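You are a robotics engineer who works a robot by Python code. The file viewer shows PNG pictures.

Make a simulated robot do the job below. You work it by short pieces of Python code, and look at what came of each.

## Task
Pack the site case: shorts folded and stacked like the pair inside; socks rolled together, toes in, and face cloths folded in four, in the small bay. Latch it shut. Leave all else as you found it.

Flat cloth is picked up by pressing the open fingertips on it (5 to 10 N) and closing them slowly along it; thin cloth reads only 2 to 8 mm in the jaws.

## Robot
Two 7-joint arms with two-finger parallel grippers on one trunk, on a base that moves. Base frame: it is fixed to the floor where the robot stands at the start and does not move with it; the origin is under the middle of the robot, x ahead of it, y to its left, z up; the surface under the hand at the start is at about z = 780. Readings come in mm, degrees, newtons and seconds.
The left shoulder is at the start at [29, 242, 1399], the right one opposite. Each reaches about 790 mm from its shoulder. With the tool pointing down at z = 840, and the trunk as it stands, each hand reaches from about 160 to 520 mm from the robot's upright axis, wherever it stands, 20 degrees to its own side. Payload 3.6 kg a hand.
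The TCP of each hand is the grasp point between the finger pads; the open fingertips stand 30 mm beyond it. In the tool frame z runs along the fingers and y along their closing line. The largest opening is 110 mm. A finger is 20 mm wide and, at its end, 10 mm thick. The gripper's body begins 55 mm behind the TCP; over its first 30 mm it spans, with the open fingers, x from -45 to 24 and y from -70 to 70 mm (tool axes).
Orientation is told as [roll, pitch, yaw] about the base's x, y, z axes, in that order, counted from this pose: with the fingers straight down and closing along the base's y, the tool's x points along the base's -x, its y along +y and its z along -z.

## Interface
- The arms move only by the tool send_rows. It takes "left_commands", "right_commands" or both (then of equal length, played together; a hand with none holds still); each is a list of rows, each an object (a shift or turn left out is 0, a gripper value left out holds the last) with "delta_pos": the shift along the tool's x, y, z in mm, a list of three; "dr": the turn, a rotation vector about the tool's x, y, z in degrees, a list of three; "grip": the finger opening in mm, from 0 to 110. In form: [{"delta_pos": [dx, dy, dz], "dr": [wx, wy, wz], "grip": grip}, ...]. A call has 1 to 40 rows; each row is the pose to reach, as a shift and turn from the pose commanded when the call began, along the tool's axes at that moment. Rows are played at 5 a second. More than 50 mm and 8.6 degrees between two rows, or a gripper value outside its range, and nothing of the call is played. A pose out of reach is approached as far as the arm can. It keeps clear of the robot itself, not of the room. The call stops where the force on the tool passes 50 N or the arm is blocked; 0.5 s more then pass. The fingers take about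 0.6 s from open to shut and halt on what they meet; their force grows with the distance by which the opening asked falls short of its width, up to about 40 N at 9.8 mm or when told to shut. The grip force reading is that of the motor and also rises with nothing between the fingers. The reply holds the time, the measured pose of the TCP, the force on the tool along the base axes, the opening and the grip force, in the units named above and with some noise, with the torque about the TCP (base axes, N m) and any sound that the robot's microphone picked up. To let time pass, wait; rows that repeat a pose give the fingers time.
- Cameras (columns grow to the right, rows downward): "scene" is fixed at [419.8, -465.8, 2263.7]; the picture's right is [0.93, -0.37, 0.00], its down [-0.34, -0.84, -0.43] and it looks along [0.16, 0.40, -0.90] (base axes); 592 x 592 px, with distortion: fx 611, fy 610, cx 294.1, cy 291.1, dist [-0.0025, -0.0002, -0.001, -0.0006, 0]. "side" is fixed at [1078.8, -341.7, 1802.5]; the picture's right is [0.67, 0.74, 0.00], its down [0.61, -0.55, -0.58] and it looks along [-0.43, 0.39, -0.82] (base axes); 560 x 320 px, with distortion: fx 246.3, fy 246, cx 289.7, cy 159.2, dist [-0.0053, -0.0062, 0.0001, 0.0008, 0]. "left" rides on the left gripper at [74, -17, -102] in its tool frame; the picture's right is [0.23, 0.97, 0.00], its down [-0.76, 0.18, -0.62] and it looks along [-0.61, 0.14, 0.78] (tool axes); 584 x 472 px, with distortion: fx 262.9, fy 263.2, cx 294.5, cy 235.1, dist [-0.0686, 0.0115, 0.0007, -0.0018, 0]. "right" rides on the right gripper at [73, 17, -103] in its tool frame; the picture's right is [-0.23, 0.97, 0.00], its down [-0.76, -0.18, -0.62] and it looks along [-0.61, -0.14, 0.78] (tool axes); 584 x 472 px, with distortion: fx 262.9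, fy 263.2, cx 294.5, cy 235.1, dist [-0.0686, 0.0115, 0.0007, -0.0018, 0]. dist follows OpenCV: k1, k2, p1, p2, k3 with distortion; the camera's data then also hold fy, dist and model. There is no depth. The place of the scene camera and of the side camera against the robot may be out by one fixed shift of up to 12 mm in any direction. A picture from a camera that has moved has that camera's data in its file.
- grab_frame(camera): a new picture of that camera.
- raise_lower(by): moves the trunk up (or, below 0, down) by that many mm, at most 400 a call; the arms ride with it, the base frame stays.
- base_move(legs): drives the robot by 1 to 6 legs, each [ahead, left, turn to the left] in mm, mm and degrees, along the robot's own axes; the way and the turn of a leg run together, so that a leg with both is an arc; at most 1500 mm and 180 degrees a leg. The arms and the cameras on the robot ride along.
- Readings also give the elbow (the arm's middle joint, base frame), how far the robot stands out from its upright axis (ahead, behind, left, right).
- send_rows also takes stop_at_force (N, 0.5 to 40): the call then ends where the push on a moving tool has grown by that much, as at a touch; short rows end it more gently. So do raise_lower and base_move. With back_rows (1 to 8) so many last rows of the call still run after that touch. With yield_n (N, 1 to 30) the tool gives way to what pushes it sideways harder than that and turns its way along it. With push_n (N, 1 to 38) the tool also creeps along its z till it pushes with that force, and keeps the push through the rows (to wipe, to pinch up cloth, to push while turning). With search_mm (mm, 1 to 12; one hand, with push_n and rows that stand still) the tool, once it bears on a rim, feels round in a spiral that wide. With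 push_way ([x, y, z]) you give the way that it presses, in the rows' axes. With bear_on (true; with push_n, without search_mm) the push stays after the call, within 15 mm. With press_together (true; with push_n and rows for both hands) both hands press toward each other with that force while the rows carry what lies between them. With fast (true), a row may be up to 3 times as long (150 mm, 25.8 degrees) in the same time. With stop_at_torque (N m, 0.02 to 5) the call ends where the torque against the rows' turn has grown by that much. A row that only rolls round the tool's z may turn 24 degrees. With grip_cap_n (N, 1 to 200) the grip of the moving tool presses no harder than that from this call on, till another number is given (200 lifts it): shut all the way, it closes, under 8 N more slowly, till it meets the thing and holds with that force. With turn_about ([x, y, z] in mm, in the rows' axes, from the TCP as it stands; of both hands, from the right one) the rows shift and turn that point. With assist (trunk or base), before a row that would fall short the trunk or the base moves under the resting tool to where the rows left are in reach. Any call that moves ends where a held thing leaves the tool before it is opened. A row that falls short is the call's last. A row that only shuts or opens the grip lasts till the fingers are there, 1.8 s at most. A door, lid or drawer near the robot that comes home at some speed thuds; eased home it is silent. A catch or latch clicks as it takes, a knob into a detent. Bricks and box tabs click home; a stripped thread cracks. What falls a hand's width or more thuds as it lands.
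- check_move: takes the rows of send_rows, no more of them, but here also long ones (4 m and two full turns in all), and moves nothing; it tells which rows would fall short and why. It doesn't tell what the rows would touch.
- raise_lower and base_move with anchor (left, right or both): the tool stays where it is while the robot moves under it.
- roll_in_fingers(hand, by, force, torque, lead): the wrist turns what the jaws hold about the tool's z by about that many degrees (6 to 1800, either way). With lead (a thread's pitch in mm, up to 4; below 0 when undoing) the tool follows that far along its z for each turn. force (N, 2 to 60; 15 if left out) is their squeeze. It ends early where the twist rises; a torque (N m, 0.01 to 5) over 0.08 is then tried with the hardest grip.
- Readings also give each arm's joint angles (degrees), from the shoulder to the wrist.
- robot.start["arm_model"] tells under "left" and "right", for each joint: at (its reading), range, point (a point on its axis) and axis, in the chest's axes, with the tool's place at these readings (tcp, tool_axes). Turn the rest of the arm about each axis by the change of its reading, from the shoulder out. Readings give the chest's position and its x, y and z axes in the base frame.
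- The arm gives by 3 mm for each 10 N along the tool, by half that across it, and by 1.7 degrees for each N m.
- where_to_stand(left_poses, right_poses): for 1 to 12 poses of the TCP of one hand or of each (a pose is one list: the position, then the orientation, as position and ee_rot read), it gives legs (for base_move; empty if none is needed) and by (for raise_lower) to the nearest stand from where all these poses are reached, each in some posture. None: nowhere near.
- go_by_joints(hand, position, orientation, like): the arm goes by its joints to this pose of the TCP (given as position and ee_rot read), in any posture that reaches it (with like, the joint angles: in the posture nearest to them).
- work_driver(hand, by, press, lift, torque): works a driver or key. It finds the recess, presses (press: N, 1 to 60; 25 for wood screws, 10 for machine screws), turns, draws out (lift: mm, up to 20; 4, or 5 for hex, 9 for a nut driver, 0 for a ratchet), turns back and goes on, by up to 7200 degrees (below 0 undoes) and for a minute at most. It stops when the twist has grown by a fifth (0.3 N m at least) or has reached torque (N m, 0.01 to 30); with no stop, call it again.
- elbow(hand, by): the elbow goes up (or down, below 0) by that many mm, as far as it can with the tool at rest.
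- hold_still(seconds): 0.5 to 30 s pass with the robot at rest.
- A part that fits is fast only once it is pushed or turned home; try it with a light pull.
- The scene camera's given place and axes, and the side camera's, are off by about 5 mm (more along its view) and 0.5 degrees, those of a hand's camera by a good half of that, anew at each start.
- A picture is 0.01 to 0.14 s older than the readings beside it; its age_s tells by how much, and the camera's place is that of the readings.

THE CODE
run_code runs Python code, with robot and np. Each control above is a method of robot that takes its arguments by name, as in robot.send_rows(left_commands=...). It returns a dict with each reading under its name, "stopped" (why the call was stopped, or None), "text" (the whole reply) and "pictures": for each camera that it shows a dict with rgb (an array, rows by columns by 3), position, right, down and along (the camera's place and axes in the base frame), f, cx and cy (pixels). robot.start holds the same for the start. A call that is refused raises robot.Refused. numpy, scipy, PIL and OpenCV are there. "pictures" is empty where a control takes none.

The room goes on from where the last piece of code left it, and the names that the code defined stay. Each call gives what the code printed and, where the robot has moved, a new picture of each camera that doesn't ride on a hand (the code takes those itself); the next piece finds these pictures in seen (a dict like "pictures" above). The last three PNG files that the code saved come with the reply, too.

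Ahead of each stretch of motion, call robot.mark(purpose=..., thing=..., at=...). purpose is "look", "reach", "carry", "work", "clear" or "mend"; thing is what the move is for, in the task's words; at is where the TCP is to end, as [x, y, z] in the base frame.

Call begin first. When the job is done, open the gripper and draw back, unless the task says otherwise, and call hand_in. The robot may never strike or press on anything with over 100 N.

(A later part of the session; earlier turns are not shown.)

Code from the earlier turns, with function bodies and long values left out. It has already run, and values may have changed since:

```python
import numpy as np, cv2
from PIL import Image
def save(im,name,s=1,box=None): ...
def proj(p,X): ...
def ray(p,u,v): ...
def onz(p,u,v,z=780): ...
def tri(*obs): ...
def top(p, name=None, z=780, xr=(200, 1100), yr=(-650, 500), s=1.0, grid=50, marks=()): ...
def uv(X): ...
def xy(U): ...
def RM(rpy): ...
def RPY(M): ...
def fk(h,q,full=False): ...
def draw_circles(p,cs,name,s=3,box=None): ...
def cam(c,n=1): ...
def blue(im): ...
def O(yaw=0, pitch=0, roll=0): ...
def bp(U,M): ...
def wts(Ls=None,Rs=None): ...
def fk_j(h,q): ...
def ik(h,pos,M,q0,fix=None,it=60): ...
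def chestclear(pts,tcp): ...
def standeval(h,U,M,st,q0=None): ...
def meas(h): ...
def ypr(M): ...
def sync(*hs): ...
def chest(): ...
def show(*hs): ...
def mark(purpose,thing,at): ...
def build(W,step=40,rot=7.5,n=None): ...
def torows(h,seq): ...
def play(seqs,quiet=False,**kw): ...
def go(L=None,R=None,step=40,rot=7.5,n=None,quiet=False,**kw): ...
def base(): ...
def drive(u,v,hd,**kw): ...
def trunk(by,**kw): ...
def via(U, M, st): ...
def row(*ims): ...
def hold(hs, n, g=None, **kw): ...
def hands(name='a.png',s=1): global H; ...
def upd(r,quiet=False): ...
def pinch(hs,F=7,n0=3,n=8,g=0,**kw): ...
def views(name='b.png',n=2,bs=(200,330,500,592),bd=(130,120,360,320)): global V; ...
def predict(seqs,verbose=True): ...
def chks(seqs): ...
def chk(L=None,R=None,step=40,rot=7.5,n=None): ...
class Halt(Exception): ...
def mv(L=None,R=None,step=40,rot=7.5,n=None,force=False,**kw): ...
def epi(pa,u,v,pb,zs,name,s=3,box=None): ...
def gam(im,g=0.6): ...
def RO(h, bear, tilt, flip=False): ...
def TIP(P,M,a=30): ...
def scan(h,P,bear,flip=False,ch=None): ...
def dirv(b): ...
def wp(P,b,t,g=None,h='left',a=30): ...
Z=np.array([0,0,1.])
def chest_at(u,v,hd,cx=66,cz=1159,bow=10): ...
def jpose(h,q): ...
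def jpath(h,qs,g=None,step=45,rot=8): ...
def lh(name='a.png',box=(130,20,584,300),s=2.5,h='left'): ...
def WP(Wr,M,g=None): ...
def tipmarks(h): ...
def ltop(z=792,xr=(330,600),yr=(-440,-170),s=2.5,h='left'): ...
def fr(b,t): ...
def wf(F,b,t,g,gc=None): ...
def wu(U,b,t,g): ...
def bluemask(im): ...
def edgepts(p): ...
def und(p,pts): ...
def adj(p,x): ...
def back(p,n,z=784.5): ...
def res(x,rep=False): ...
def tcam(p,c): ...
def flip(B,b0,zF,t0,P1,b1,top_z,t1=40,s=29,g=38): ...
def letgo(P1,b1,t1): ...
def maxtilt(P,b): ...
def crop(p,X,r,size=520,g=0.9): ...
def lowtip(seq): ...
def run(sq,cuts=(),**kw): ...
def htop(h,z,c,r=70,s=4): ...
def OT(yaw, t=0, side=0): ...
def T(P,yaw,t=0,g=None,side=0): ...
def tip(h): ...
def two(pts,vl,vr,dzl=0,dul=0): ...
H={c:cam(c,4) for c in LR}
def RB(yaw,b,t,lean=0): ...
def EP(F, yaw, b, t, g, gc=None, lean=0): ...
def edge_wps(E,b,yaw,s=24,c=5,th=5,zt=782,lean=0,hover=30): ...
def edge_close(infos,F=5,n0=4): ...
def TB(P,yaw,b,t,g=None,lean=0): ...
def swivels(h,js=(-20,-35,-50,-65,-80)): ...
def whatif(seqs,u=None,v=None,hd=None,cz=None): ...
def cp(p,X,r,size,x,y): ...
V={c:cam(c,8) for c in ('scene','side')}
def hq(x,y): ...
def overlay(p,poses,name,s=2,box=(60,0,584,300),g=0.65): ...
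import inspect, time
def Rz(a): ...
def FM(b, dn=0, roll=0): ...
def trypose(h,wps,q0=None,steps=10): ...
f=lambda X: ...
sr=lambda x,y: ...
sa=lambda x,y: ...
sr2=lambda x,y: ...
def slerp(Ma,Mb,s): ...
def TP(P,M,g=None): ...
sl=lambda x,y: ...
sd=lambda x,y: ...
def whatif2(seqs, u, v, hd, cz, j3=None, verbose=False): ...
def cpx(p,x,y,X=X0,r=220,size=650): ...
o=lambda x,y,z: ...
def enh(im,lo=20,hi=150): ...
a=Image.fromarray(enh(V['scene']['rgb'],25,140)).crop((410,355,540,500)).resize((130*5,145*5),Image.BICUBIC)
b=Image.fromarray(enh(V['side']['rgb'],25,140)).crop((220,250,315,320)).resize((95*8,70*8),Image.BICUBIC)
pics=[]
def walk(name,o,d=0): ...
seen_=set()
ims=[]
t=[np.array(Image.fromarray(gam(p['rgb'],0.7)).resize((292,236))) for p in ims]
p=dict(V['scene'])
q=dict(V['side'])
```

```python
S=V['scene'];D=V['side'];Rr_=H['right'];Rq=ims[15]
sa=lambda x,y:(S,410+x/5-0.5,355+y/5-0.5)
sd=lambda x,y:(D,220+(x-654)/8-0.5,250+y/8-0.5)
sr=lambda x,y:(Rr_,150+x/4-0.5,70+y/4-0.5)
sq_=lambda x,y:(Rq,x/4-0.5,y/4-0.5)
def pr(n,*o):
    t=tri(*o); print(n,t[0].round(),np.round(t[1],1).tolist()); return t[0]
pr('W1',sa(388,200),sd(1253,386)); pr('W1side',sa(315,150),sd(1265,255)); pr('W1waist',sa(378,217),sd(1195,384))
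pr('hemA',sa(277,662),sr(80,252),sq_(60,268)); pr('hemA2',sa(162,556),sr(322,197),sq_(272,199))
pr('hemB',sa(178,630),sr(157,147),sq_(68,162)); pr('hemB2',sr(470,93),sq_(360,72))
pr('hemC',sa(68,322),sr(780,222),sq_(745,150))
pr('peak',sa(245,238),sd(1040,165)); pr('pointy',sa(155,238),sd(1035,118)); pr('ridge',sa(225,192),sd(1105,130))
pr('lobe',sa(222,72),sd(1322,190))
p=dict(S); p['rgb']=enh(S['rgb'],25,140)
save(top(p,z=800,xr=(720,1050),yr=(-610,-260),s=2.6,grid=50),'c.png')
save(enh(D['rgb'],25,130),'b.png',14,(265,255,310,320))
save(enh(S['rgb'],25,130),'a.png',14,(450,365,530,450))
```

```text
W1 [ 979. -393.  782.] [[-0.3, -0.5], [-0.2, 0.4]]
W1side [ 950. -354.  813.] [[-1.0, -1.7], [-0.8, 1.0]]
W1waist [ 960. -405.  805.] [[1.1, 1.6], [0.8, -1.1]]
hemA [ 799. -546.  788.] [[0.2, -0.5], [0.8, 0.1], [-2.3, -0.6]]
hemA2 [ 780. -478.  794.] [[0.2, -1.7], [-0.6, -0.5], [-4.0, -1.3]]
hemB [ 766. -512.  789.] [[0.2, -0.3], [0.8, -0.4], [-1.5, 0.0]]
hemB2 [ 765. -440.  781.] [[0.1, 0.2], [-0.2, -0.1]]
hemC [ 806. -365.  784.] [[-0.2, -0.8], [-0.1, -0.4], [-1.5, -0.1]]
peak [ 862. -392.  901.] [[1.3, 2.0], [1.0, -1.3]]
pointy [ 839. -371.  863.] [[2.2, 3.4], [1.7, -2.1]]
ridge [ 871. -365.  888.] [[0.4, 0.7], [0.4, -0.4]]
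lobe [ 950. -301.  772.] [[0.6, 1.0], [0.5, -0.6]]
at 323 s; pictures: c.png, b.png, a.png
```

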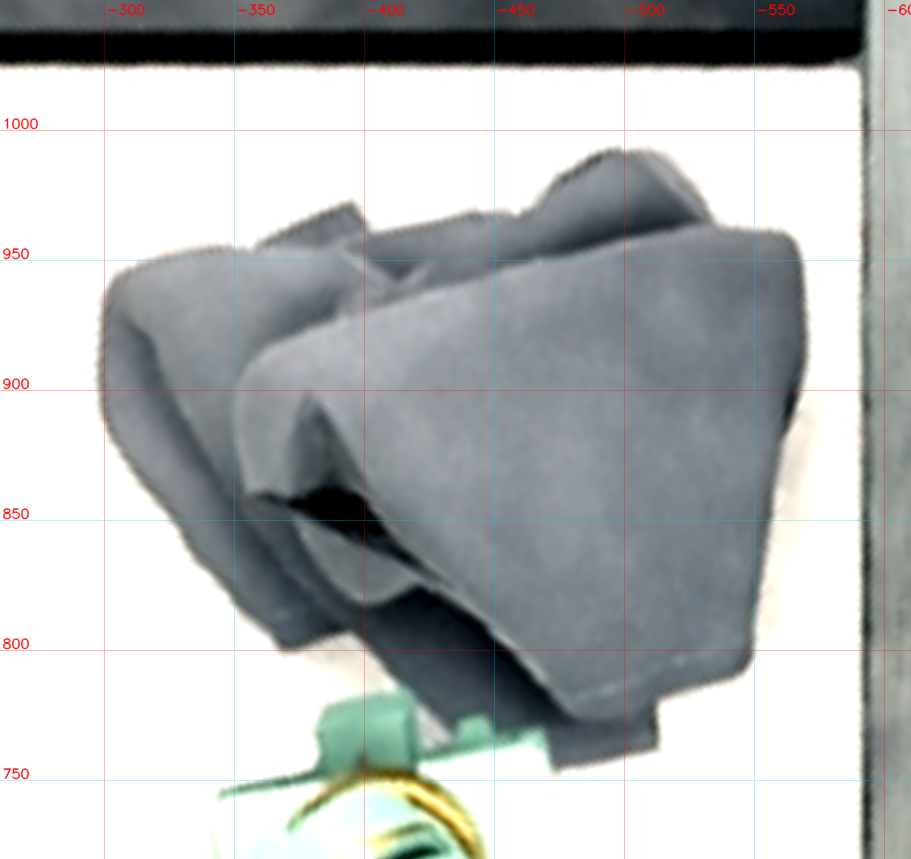

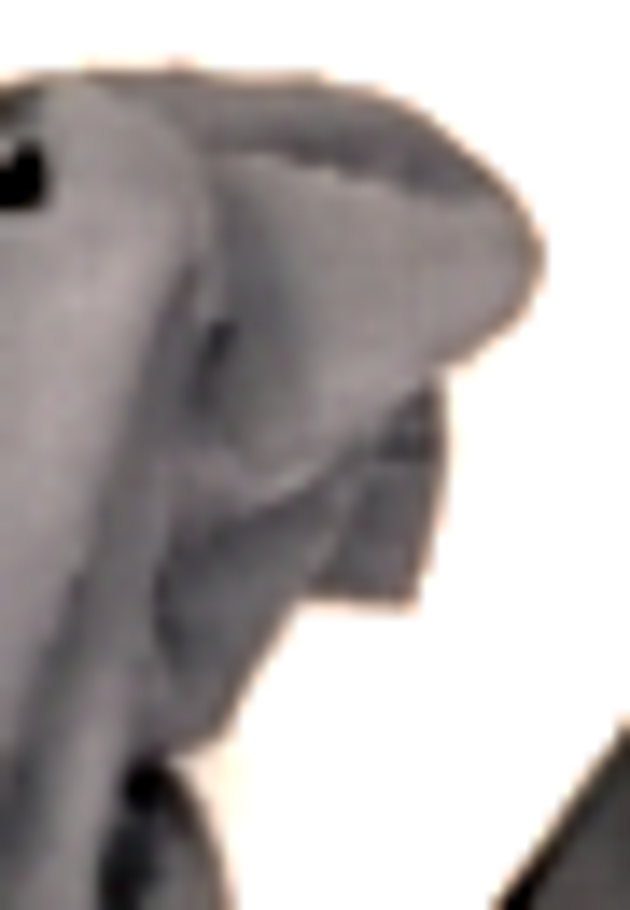

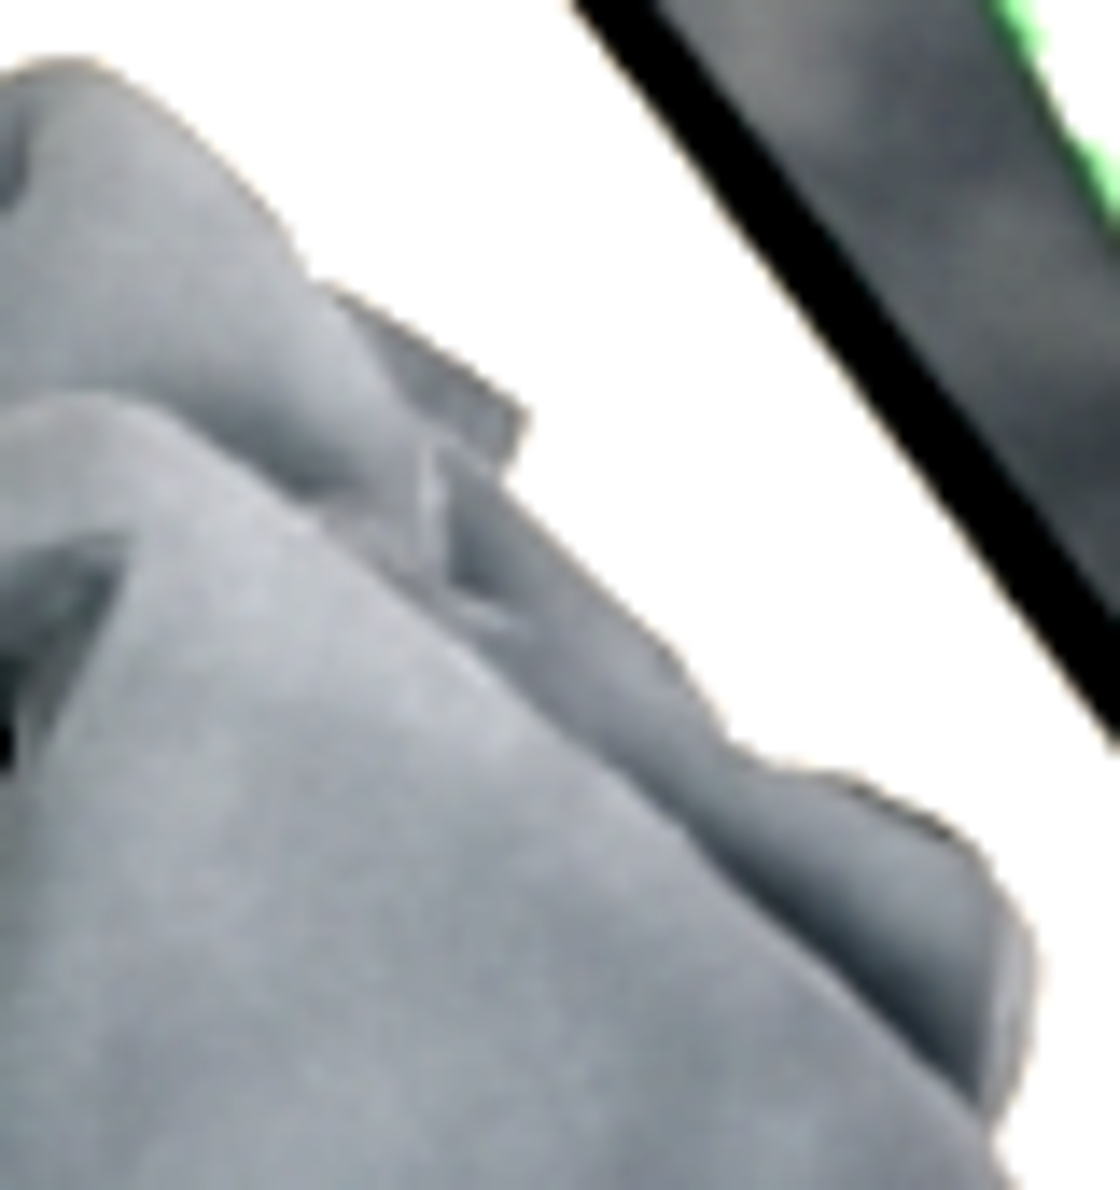

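```python
Pk=np.array([872,-385,872.])
for dn,b in [(20,-37),(28,-37),(15,-35)]:
    Mk=FM(b,dn); zk=Mk[:,2]
    L=[T([745,20,960],-10,15,60),TP((770,-170,975),slerp(O(-15),Mk,.6),70),TP(Pk-110*zk+Z*10,Mk,70),TP(Pk,Mk,70)]
    Rw=[T([700,-430,925],10,35,36),TP((660,-440,935),FM(10,45),32),TP((630,-445,945),FM(10,40),30),TP((630,-445,945),FM(10,40),30)]
    sq=build({'left':L,'right':Rw})
    for st in [(143.5,-157.2,-7.9,1174),(143.5,-157.2,-7.9,1120),(170,-170,-15,1174),(170,-160,-18,1200)]:
        print(dn,b,end=' '); whatif2(sq if dn==20 else {'left':sq['left']},*st)
```

```text
20 -37   whatif left (143.5, -157.2, -7.9, 1174) elbow v -100.0 254.0 zmin 1021.0 chest 48 q2min -21 q [74, -21, -79, 11, -14, -5, 84] err 3
  whatif right (143.5, -157.2, -7.9, 1174) elbow v -462.0 -439.0 zmin 872.0 chest 58 q2min 3 q [21, 3, 5, 132, 160, 117, 129] err 0
20 -37   whatif left (143.5, -157.2, -7.9, 1120) elbow v -23.0 263.0 zmin 989.0 chest 94 q2min -4 q [81, -4, -85, 49, 14, -31, 78] err 0
  whatif right (143.5, -157.2, -7.9, 1120) elbow v -504.0 -478.0 zmin 833.0 chest 86 q2min 9 q [31, 9, 2, 139, 153, 135, 128] err 0
20 -37   whatif left (170, -170, -15, 1174) elbow v -13.0 269.0 zmin 1023.0 chest 115 q2min 8 q [72, 8, -87, 59, 1, -35, 93] err 0
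  whatif right (170, -170, -15, 1174) elbow v -467.0 -445.0 zmin 872.0 chest 47 q2min -1 q [21, 0, -5, 132, 157, 117, 130] err 0
20 -37   whatif left (170, -160, -18, 1200) elbow v -22.0 272.0 zmin 1042.0 chest 111 q2min 8 q [69, 8, -87, 54, -5, -33, 99] err 0
  whatif right (170, -160, -18, 1200) elbow v -440.0 -423.0 zmin 898.0 chest 36 q2min -5 q [19, -3, -5, 125, 161, 108, 129] err 0
28 -37   whatif left (143.5, -157.2, -7.9, 1174) elbow v -104.0 254.0 zmin 1051.0 chest 49 q2min -21 q [78, -21, -93, 11, 60, -13, 31] err 5
28 -37   whatif left (143.5, -157.2, -7.9, 1120) elbow v -34.0 263.0 zmin 1018.0 chest 91 q2min -6 q [84, -6, -86, 46, 37, -35, 62] err 0
28 -37   whatif left (170, -170, -15, 1174) elbow v -19.0 269.0 zmin 1047.0 chest 117 q2min 8 q [76, 8, -88, 59, 23, -38, 78] err 0
28 -37   whatif left (170, -160, -18, 1200) elbow v -27.0 272.0 zmin 1065.0 chest 114 q2min 8 q [73, 8, -89, 54, 18, -35, 82] err 0
15 -35   whatif left (143.5, -157.2, -7.9, 1174) elbow v -101.0 254.0 zmin 1005.0 chest 45 q2min -21 q [72, -21, -77, 11, -63, -11, 133] err 4
15 -35   whatif left (143.5, -157.2, -7.9, 1120) elbow v -25.0 263.0 zmin 976.0 chest 91 q2min -5 q [79, -5, -86, 49, -2, -32, 93] err 0
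15 -35   whatif left (170, -170, -15, 1174) elbow v -17.0 269.0 zmin 1010.0 chest 111 q2min 7 q [70, 7, -88, 58, -11, -38, 106] err 0
15 -35   whatif left (170, -160, -18, 1200) elbow v -28.0 272.0 zmin 1029.0 chest 106 q2min 7 q [68, 7, -89, 52, -18, -36, 113] err 0
at 323 s; pictures: none, as the robot has not moved
```

```python
Mk=FM(-38,33); zk=Mk[:,2]; Pk=np.array([872,-385,872.])
mark('reach','shorts',TIP(Pk,Mk))
drive(160,-160,-14)
L=[T([775,-50,965],-15,18,60),TP((785,-200,985),slerp(O(-20),Mk,.65),70),TP(Pk-95*zk+Z*8,Mk,70)]
Rw=[T([700,-460,925],8,35,36),TP((660,-455,935),FM(10,45),32),TP((635,-450,945),FM(10,40),30)]
chk(L+[TP(Pk,Mk,70)],Rw+[Rw[-1]])
mv(L,Rw)
hands('a.png'); H['left']=cam('left',3)
save(enh(H['left']['rgb'],20,170),'b.png',3,(100,0,500,300))
```

```text
stops so far : 1
base [ 157.2 -163.1  -13.9] chest [ 215. -176. 1174.]
L [792.8  15.9 933.6] ypr [-7. -0.  0.] F [ 0.2 -0.2 -0.4] gap 45.2 gf 0.0 elb [ 568.  199. 1143.] q [92, 47, -87, 78, 119, -105, 71]
R [ 701.1 -481.5  938.7] ypr [ 6. 29. -6.] F [ 0.  -1.3 -0.1] gap 40.7 gf 0.1 elb [ 371. -479.  936.] q [45, 4, -13, 97, 144, 127, 132]
  pred left 14 rows; elbow v -37.0 211.0 zmin 1059.0 q [78, 2, -87, 49, 39, -35, 61] err 0 []
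  pred right 14 rows; elbow v -475.0 -440.0 zmin 875.0 q [23, 0, -2, 129, 159, 116, 129] err 0 []
  pred left 11 rows; elbow v 57.0 211.0 zmin 1065.0 q [78, 19, -82, 86, 40, -60, 75] err 0 []
  pred right 11 rows; elbow v -475.0 -440.0 zmin 875.0 q [23, 0, -2, 129, 159, 116, 129] err 0 []
   stops so far : 1
L [ 787.9 -320.4  949.9] ypr [-38.  57.  -0.] F [-1.   0.6 -0.6] gap 70.3 gf 0.1 elb [ 585.   56. 1063.] q [77, 19, -81, 86, 40, -60, 75]
R [ 611.9 -453.4  965.3] ypr [10. 50.  0.] F [-0.6 -1.8 -0.5] gap 29.6 gf 0.1 elb [ 281. -407.  878.] q [23, -6, 2, 129, 154, 118, 120]
at 327 s; pictures: scene, side, a.png, b.png
```

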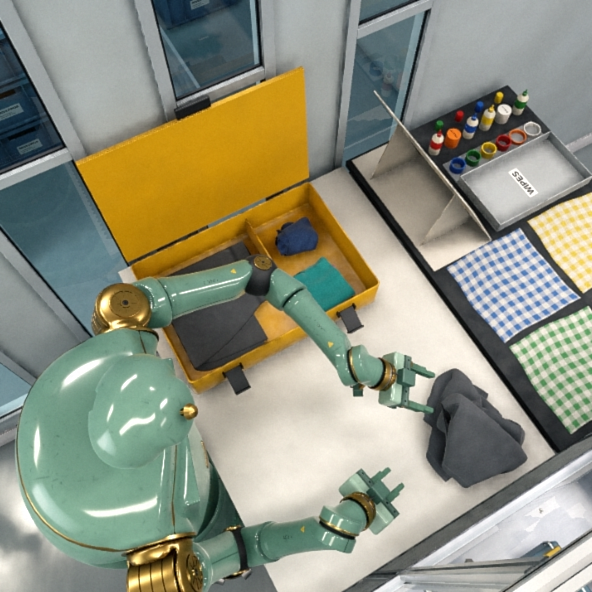

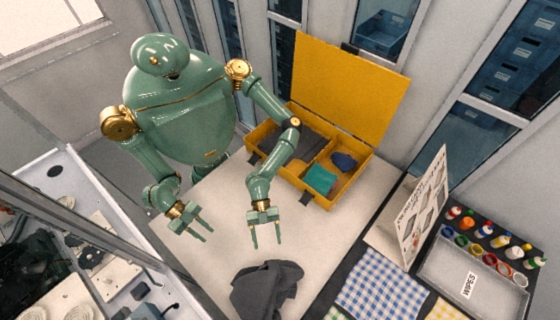

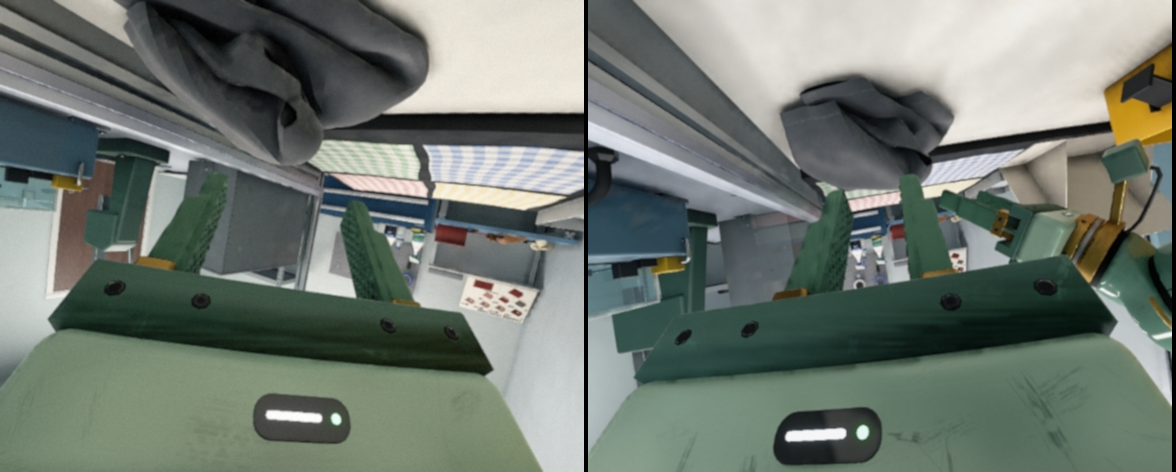

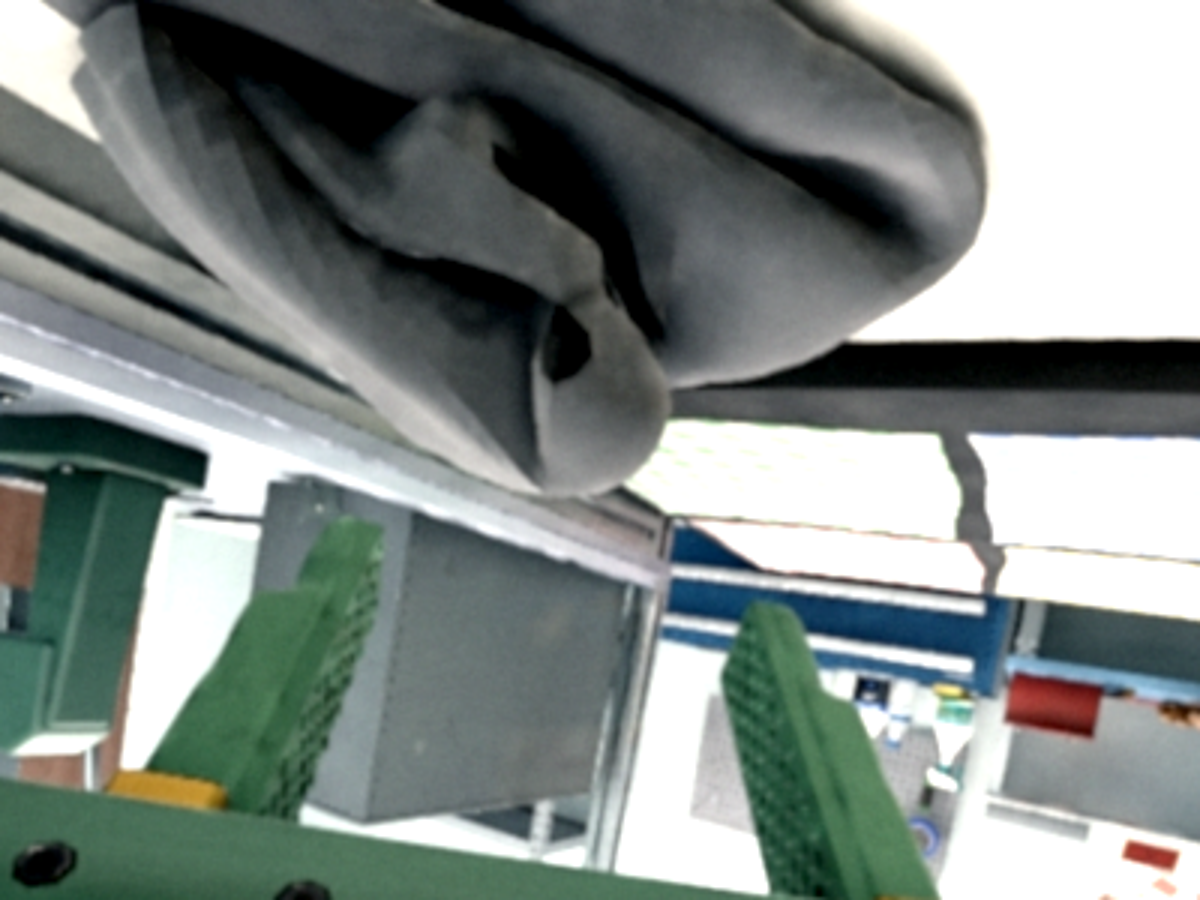

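```python
Pl=H['left']; sl=lambda x,y:(Pl,100+x/3-0.5,y/3-0.5)
pr('peak',sl(538,490),sa(245,238),sq_(795,615)); pr('pointy',sl(562,305),sa(155,238)); pr('nose side',sl(668,405),sq_(880,545))
Pk=np.array([884,-392,868.])
p=dict(Pl); p['rgb']=enh(Pl['rgb'],10,200)
overlay(p,[(TIP(Pk,Mk),Mk,70)],'a.png',s=3,box=(120,0,460,260),g=1.0)
V['scene']=cam('scene',2); p=dict(V['scene']); p['rgb']=enh(p['rgb'],15,170)
overlay(p,[(TIP(Pk,Mk),Mk,70)],'b.png',s=7,box=(410,355,520,450),g=1.0)
```

```text
peak [ 860. -386.  901.] [[2.5, -5.2], [-0.6, 0.1], [-0.5, 4.3]]
pointy [ 834. -366.  869.] [[5.5, 3.6], [-0.4, 1.9]]
nose side [ 864. -354.  878.] [[-0.0, -1.7], [0.3, 1.0]]
at 327 s; pictures: a.png, b.png
```

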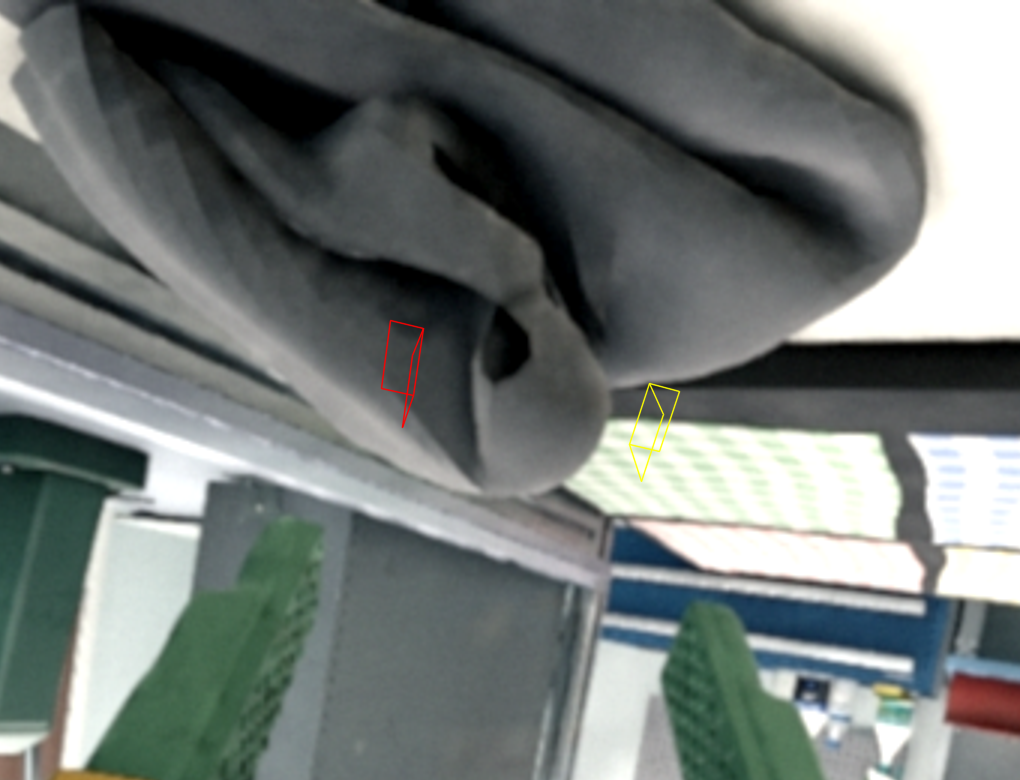

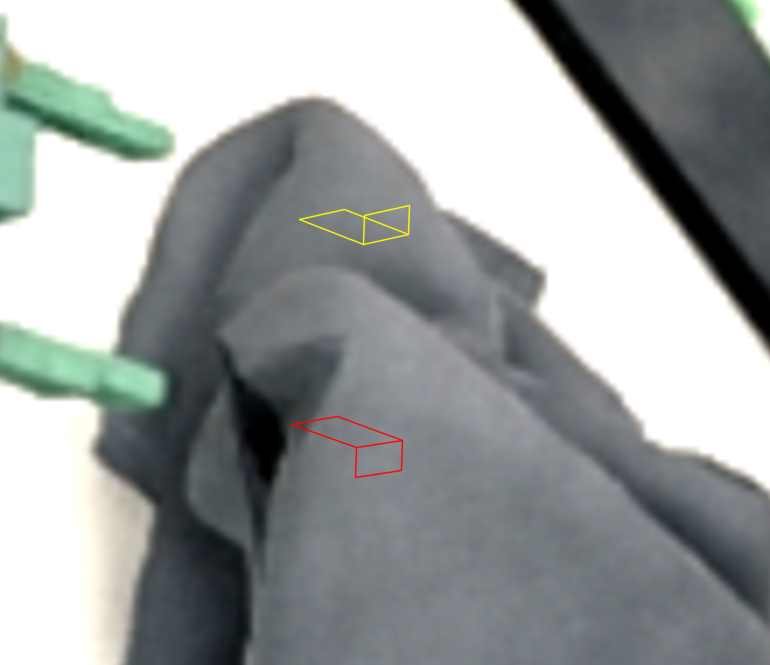

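```python
Pk=np.array([871,-378,877.])
mark('reach','shorts',TIP(Pk,Mk))
mv([TP(Pk-40*zk,Mk,66),TP(Pk,Mk,62)],step=22)
lh('a.png',s=2,box=(60,0,584,300))
mv([TP(Pk,Mk,0)],n=[1],grip_cap_n=200)
lh('b.png',s=2,box=(60,0,584,300))
```

```text
pred left 5 rows; elbow v -27.0 46.0 zmin 1057.0 q [78, 3, -85, 51, 39, -37, 61] err 0 []
   stops so far : 1
L [ 850.8 -362.2  894. ] ypr [-37.  57.  -0.] F [-1.3  0.8 -0.6] gap 61.2 gf 0.1 elb [ 574.  -25. 1060.] q [78, 4, -86, 52, 39, -37, 62]
  pred left 1 rows; elbow v -26.0 -26.0 zmin 1060.0 q [78, 3, -86, 51, 39, -37, 61] err 0 []
   stops so far : 1
L [ 850.7 -362.4  893.9] ypr [-38.  57.   0.] F [-1.2  0.6 -0.6] gap 8.0 gf 38.2 elb [ 574.  -25. 1059.] q [78, 4, -85, 52, 38, -38, 62]
at 330 s; pictures: scene, side, a.png, b.png
```

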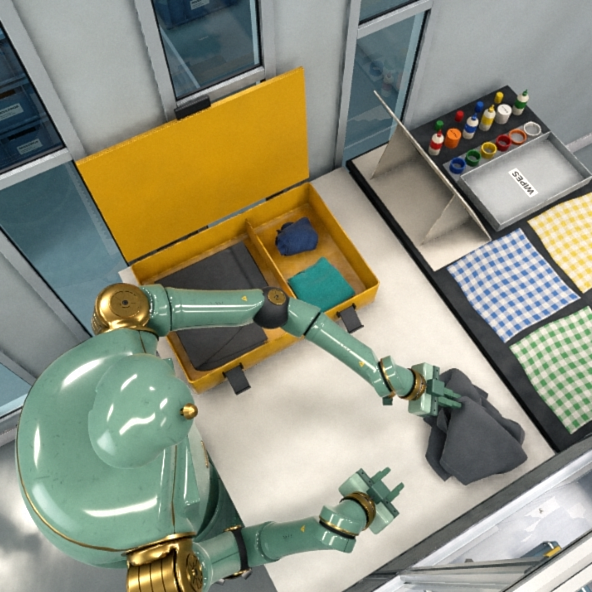

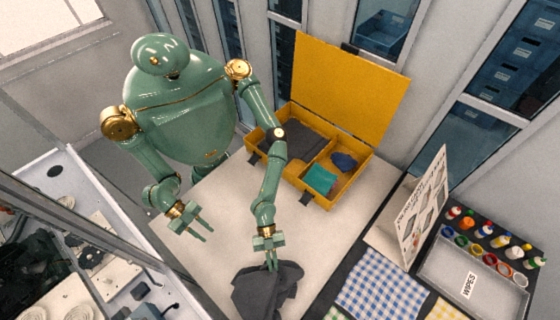

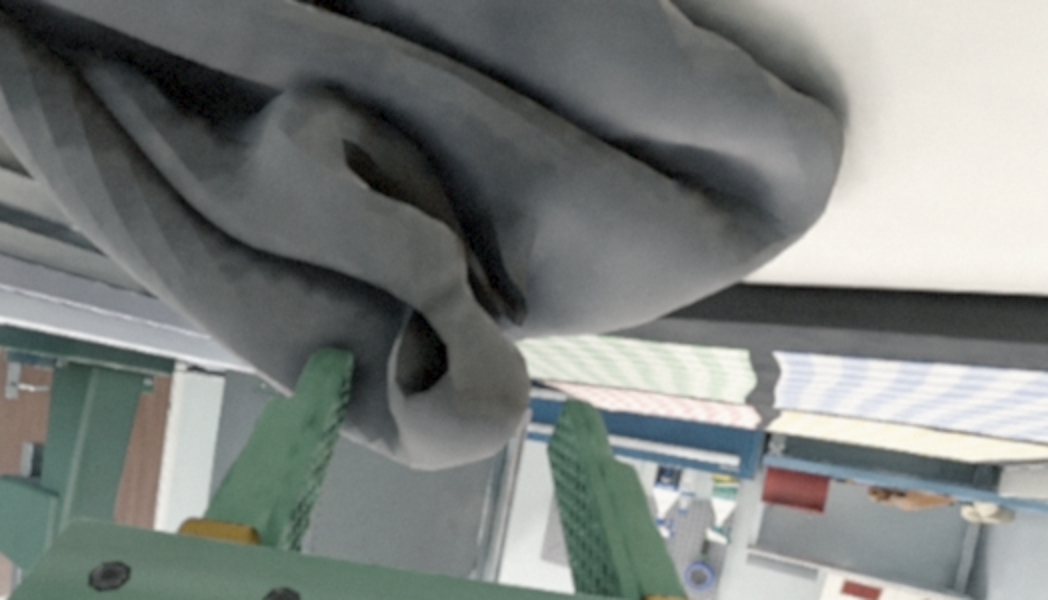

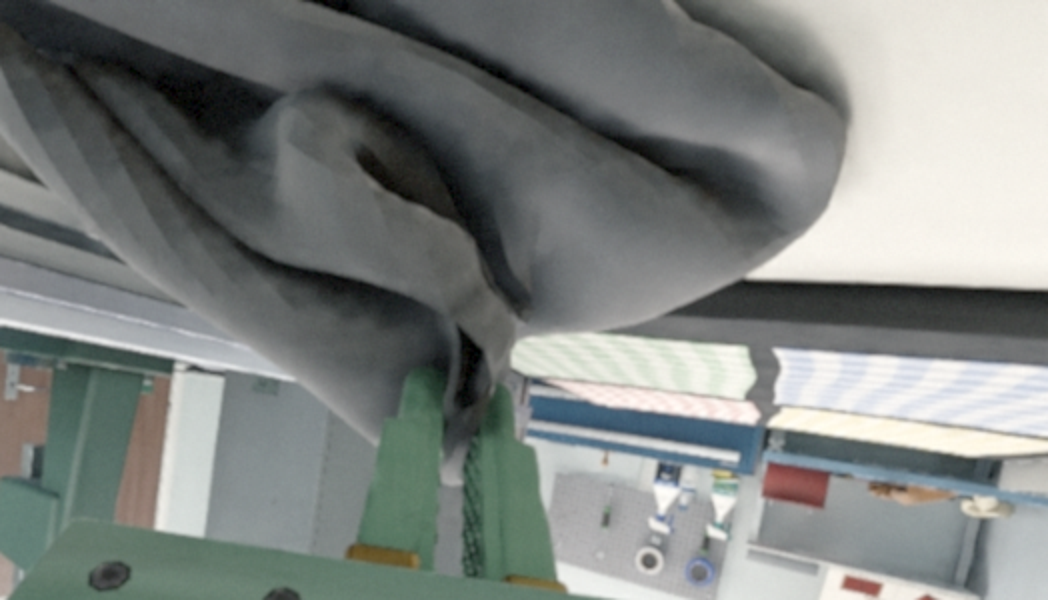

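```python
Lh=[TP((850,-365,960),FM(-38,35)),TP((790,-320,1100),FM(-40,38)),TP((735,-275,1220),FM(-42,40))]
mark('carry','shorts',Lh[-1][0]+Z*130)
mv(Lh,step=32)
trunk(130)
time.sleep(1.0)
hands('a.png')
V['scene']=cam('scene',3);V['side']=cam('side',3)
X0=(735,-275,1100)
save(row(enh(crop(V['scene'],X0,300,700),20,190),enh(crop(V['side'],X0,300,700),20,190)),'b.png')
```

```text
pred left 13 rows; elbow v -13.0 104.0 zmin 1071.0 q [113, 28, -72, 100, 98, -92, 74] err 0 []
   stops so far : 1
L [ 716.9 -259.  1239.4] ypr [-42.  50.   0.] F [-0.7  0.6 -3. ] gap 7.6 gf 37.9 elb [ 590.  106. 1253.] q [114, 28, -73, 101, 98, -91, 75]
   stops so far : 1
chest [ 182. -168. 1304.] bow 3.7 [-418.0, 345.0]
L [ 718.5 -259.2 1368.1] ypr [-42.  50.   0.] F [-0.8  0.7 -3.3] gap 7.6 gf 37.9 elb [ 561.  101. 1377.] q [106, 26, -73, 93, 96, -88, 68]
R [ 612.2 -453.8 1093.4] ypr [10. 50.  0.] F [-0.8 -2.1 -0.4] gap 29.6 gf 0.2 elb [ 272. -400. 1018.] q [22, -7, 3, 121, 155, 115, 121]
at 339 s; pictures: scene, side, a.png, b.png
```

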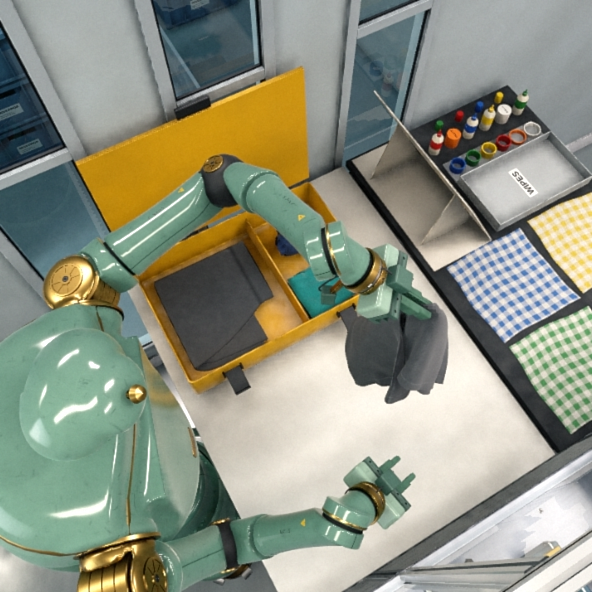

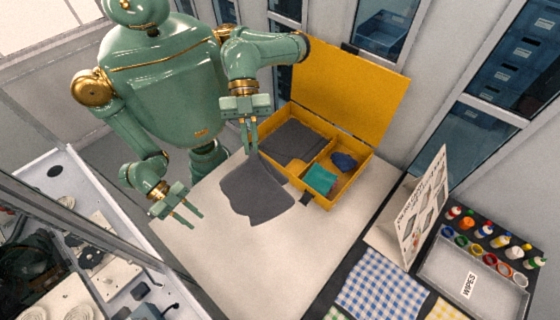

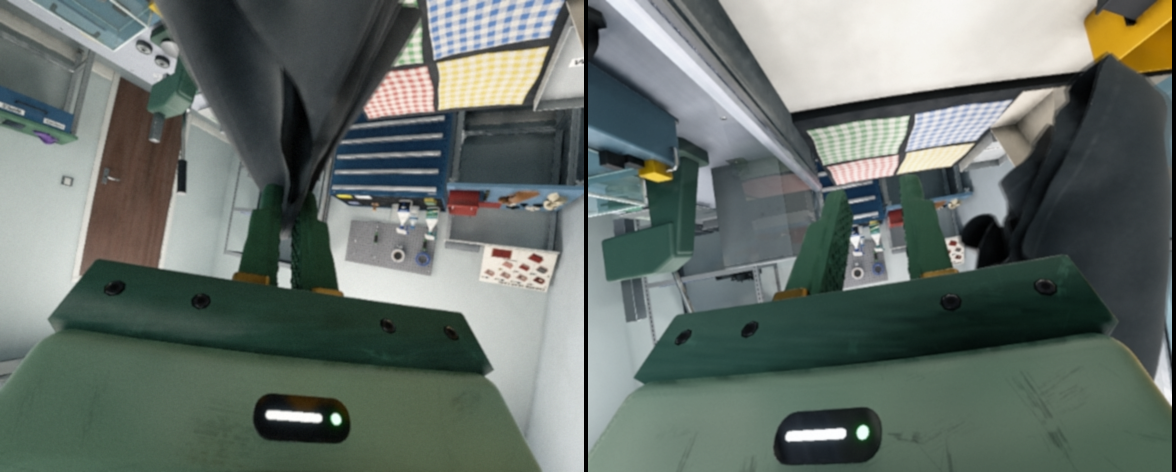

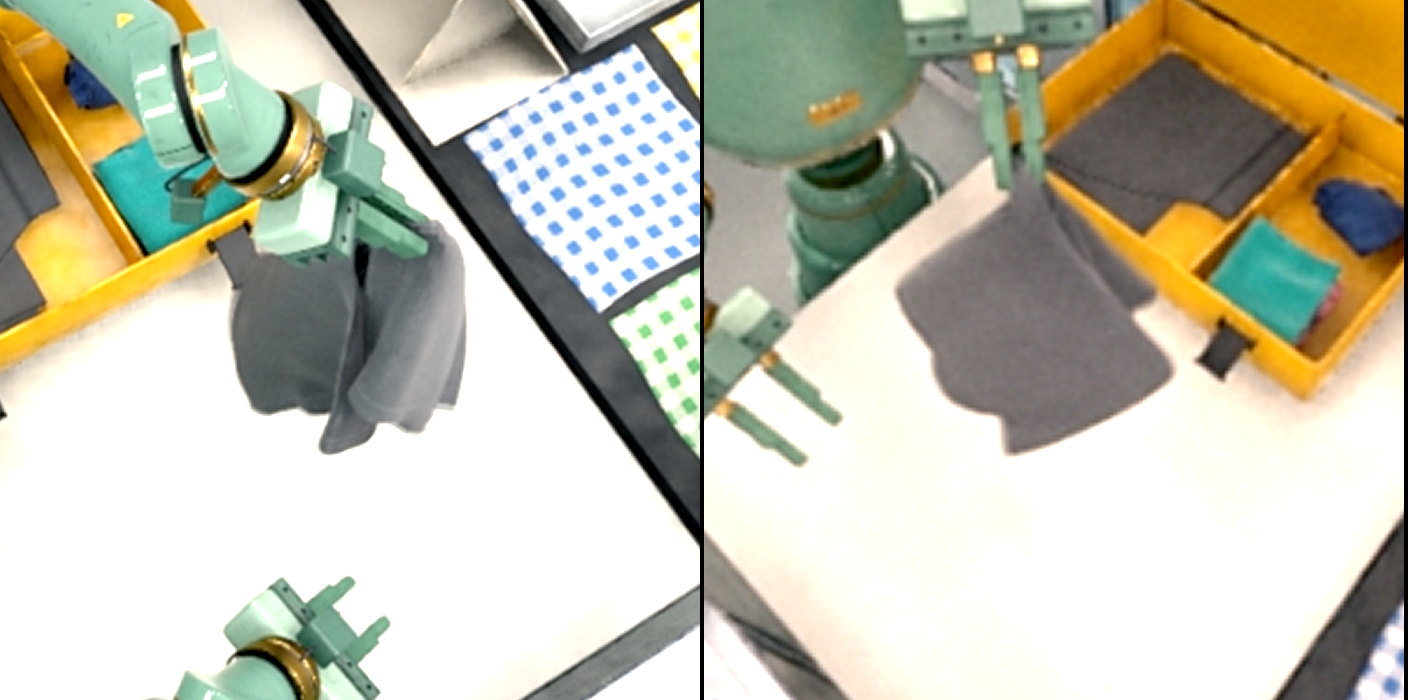

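```python
V['scene']=cam('scene',8);V['side']=cam('side',10);H['right']=cam('right',4);H['left']=cam('left',3)
save(enh(V['scene']['rgb'],35,140),'a.png',8,(335,285,460,415))
save(enh(V['side']['rgb'],40,130),'b.png',11,(210,140,305,235))
save(enh(H['right']['rgb'],10,110),'c.png',3,(350,30,584,380))
```

```text
at 347 s; pictures: a.png, b.png, c.png
```

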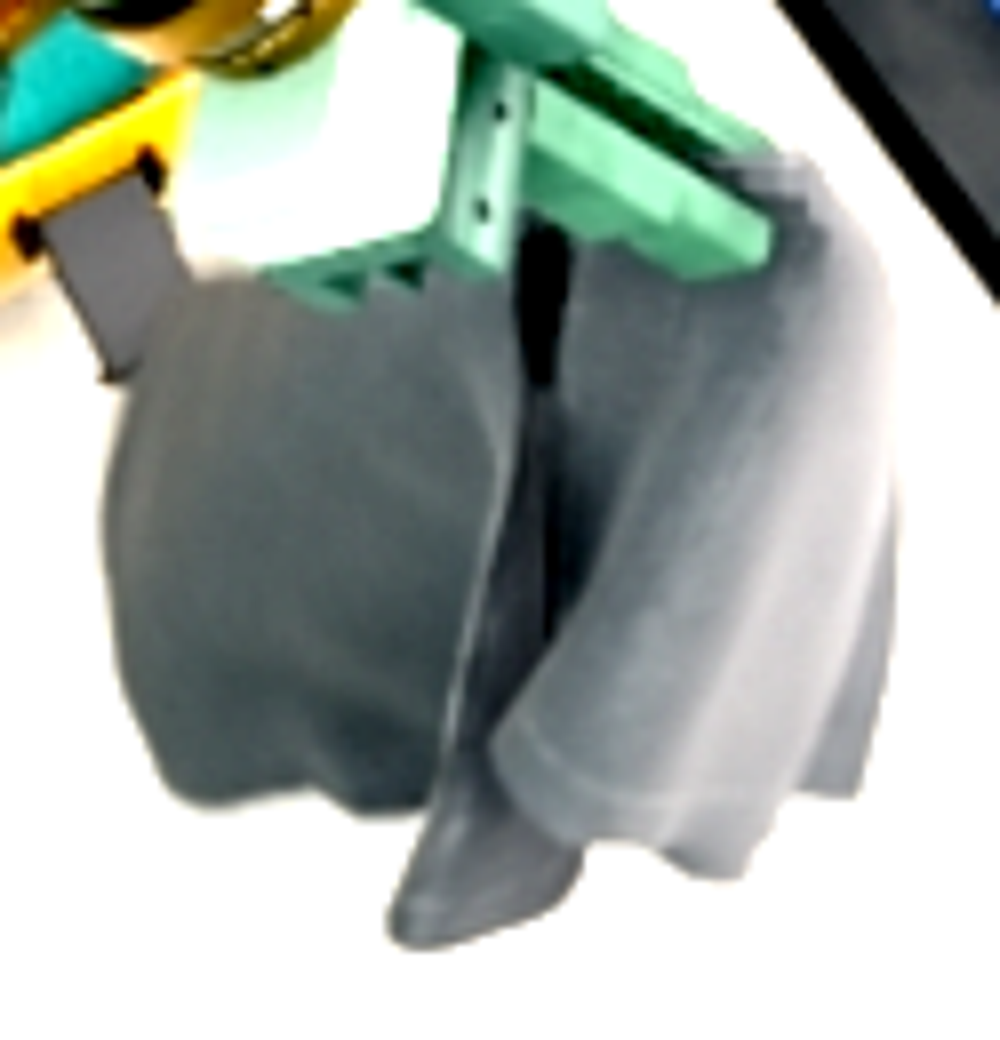

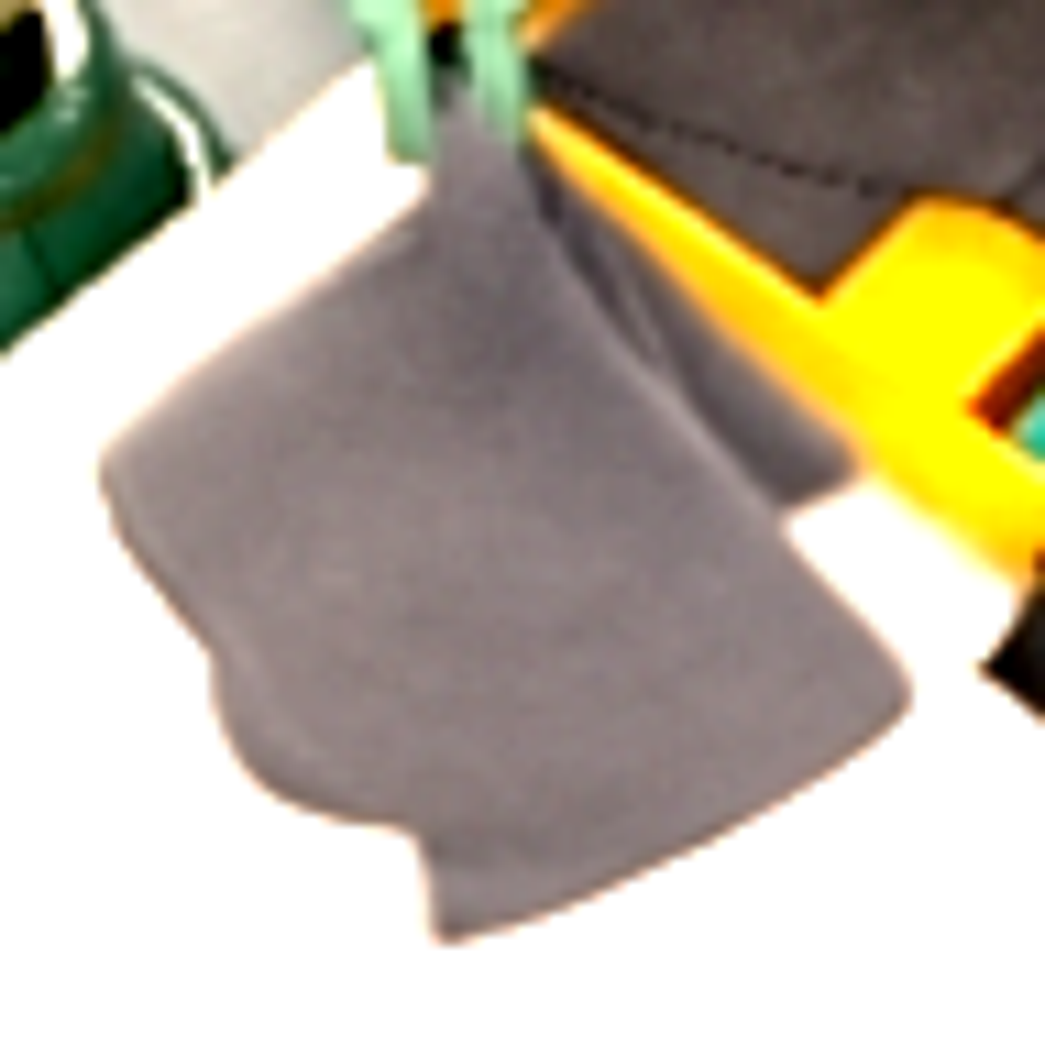

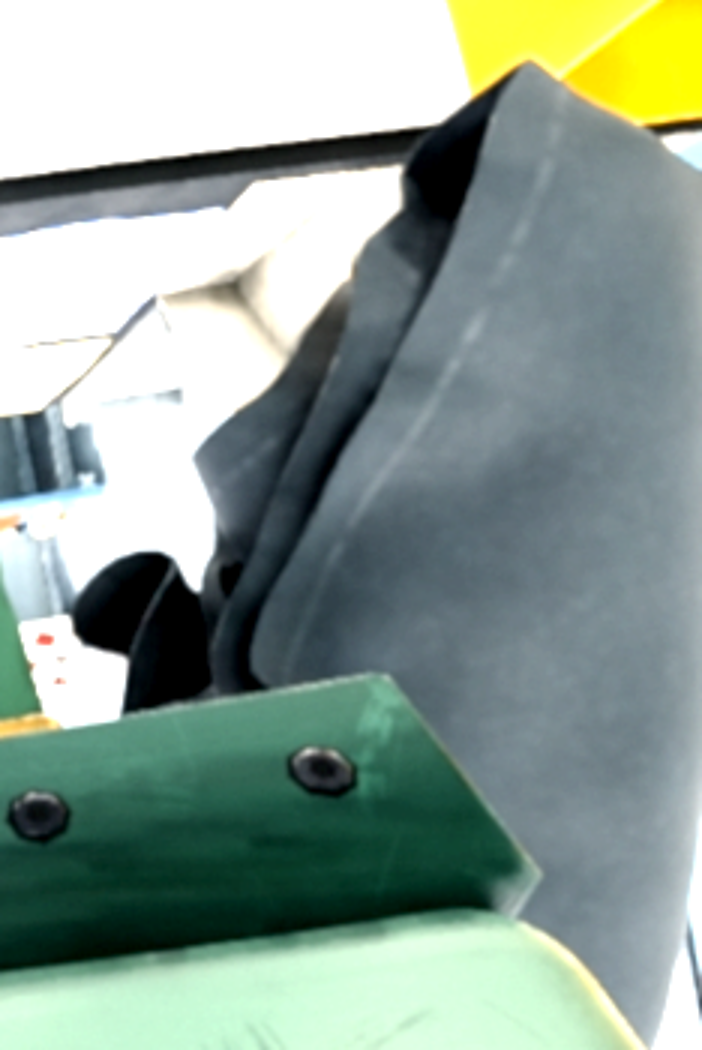

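```python
S=V['scene'];D=V['side'];Pr=H['right']
sa=lambda x,y:(S,335+x/8-0.5,285+y/8-0.5)
sd=lambda x,y:(D,210+x/11-0.5,140+y/11-0.5)
sr=lambda x,y:(Pr,350+x/3-0.5,30+y/3-0.5)
pr('hem1 outer',sa(190,805),sr(530,62)); pr('hem2 outer',sa(855,798),sd(440,942),sr(196,455)); pr('hem2 inner',sa(492,745),sd(102,470)); pr('hem2 mid',sa(735,878),sd(270,790))
for nm,(x,y) in [('side right',(910,700)),('waist',(865,465)),('w2',(785,520))]:
    _,a,b=sd(x,y); print(nm,[onz(D,a,b,z).round().tolist() for z in (900,950,1000,1050,1100,1150)])
print(tip('left').round())
save(enh(H['left']['rgb'],10,140),'c.png',3,(130,0,450,250))
```

```text
hem1 outer [ 659. -255.  989.] [[-2.8, -0.4], [-9.3, 5.2]]
hem2 outer [ 766. -341. 1065.] [[-15.1, 0.0], [4.7, -1.8], [-31.3, 13.9]]
hem2 inner [ 670. -341. 1231.] [[3.2, 5.9], [3.1, -3.0]]
hem2 mid [ 727. -369. 1149.] [[-0.0, -0.1], [-0.0, 0.0]]
side right [[764.0, -150.0, 900.0], [779.0, -169.0, 950.0], [794.0, -187.0, 1000.0], [808.0, -205.0, 1050.0], [823.0, -223.0, 1100.0], [838.0, -241.0, 1150.0]]
waist [[687.0, -86.0, 900.0], [706.0, -108.0, 950.0], [725.0, -129.0, 1000.0], [744.0, -151.0, 1050.0], [763.0, -173.0, 1100.0], [782.0, -195.0, 1150.0]]
w2 [[679.0, -124.0, 900.0], [699.0, -144.0, 950.0], [718.0, -163.0, 1000.0], [738.0, -183.0, 1050.0], [757.0, -203.0, 1100.0], [777.0, -222.0, 1150.0]]
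[ 736. -275. 1349.]
at 347 s; pictures: c.png
```

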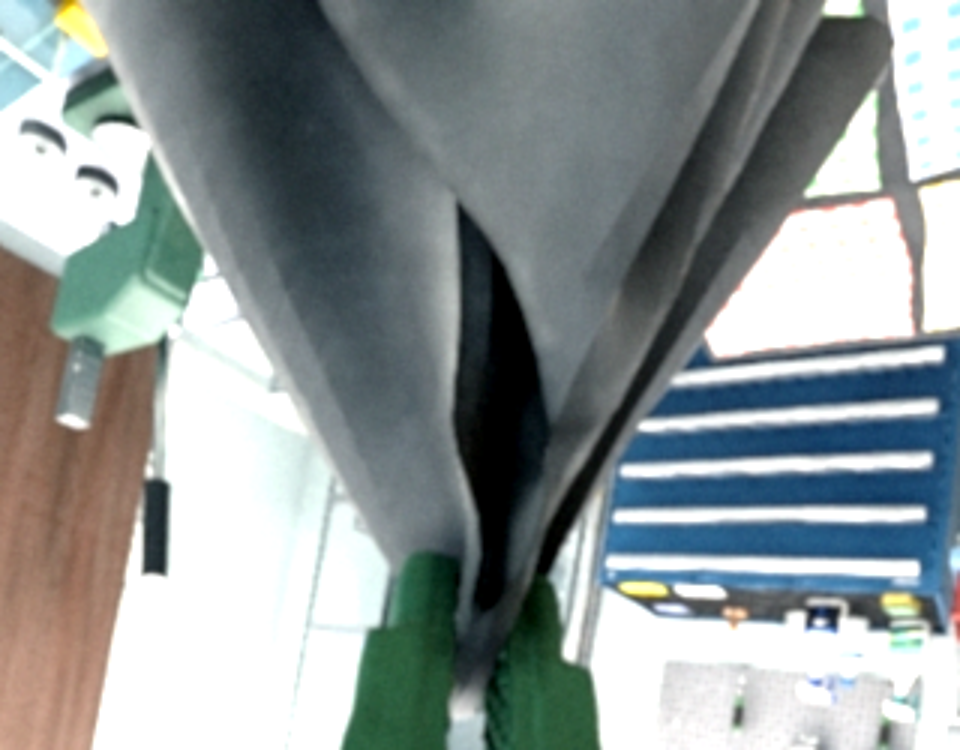

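```python
W1_=[TB((725,-265,1335),-70,145,36),TB((712,-258,1315),-115,145,22),TB((705,-252,1300),-160,145,14)]
W2_=[TB((700,-250,1295),-200,145,12),TB((700,-250,1295),-245,145,12)]
chk(W1_+W2_)
mark('work','shorts',W1_[-1][0])
mv(W1_,rot=7)
time.sleep(2.0)
V['scene']=cam('scene',3);V['side']=cam('side',4);H['right']=cam('right',2)
X0=(705,-252,1080)
save(row(enh(crop(V['scene'],X0,230,700),30,160),enh(crop(V['side'],X0,230,700),30,160)),'b.png')
save(enh(H['right']['rgb'],10,130),'c.png',2,(250,0,584,400))
```

```text
pred left 31 rows; elbow v -11.0 95.0 zmin 1341.0 q [97, 4, -50, 66, 139, -162, -106] err 0 []
  check: left hand would fall short: row 28, 29, 30, 31 (row 28: joint 5, 7 at its end (1 is at the shoulder); short by 1.0 mm and 47.0 degrees; another posture of the arm reaches the last pose; with assist the robot looks for a place from which the rows are in reach)
  pred left 19 rows; elbow v 15.0 95.0 zmin 1380.0 q [106, 10, -67, 66, 133, -135, -40] err 0 []
   stops so far : 1
L [ 698.  -247.8 1330.8] ypr [-159.   -8.   12.] F [-0.1 -0.1 -2.9] gap 4.6 gf 26.1 elb [ 558.   15. 1383.] q [106, 10, -68, 66, 134, -135, -40]
at 356 s; pictures: scene, side, b.png, c.png
```

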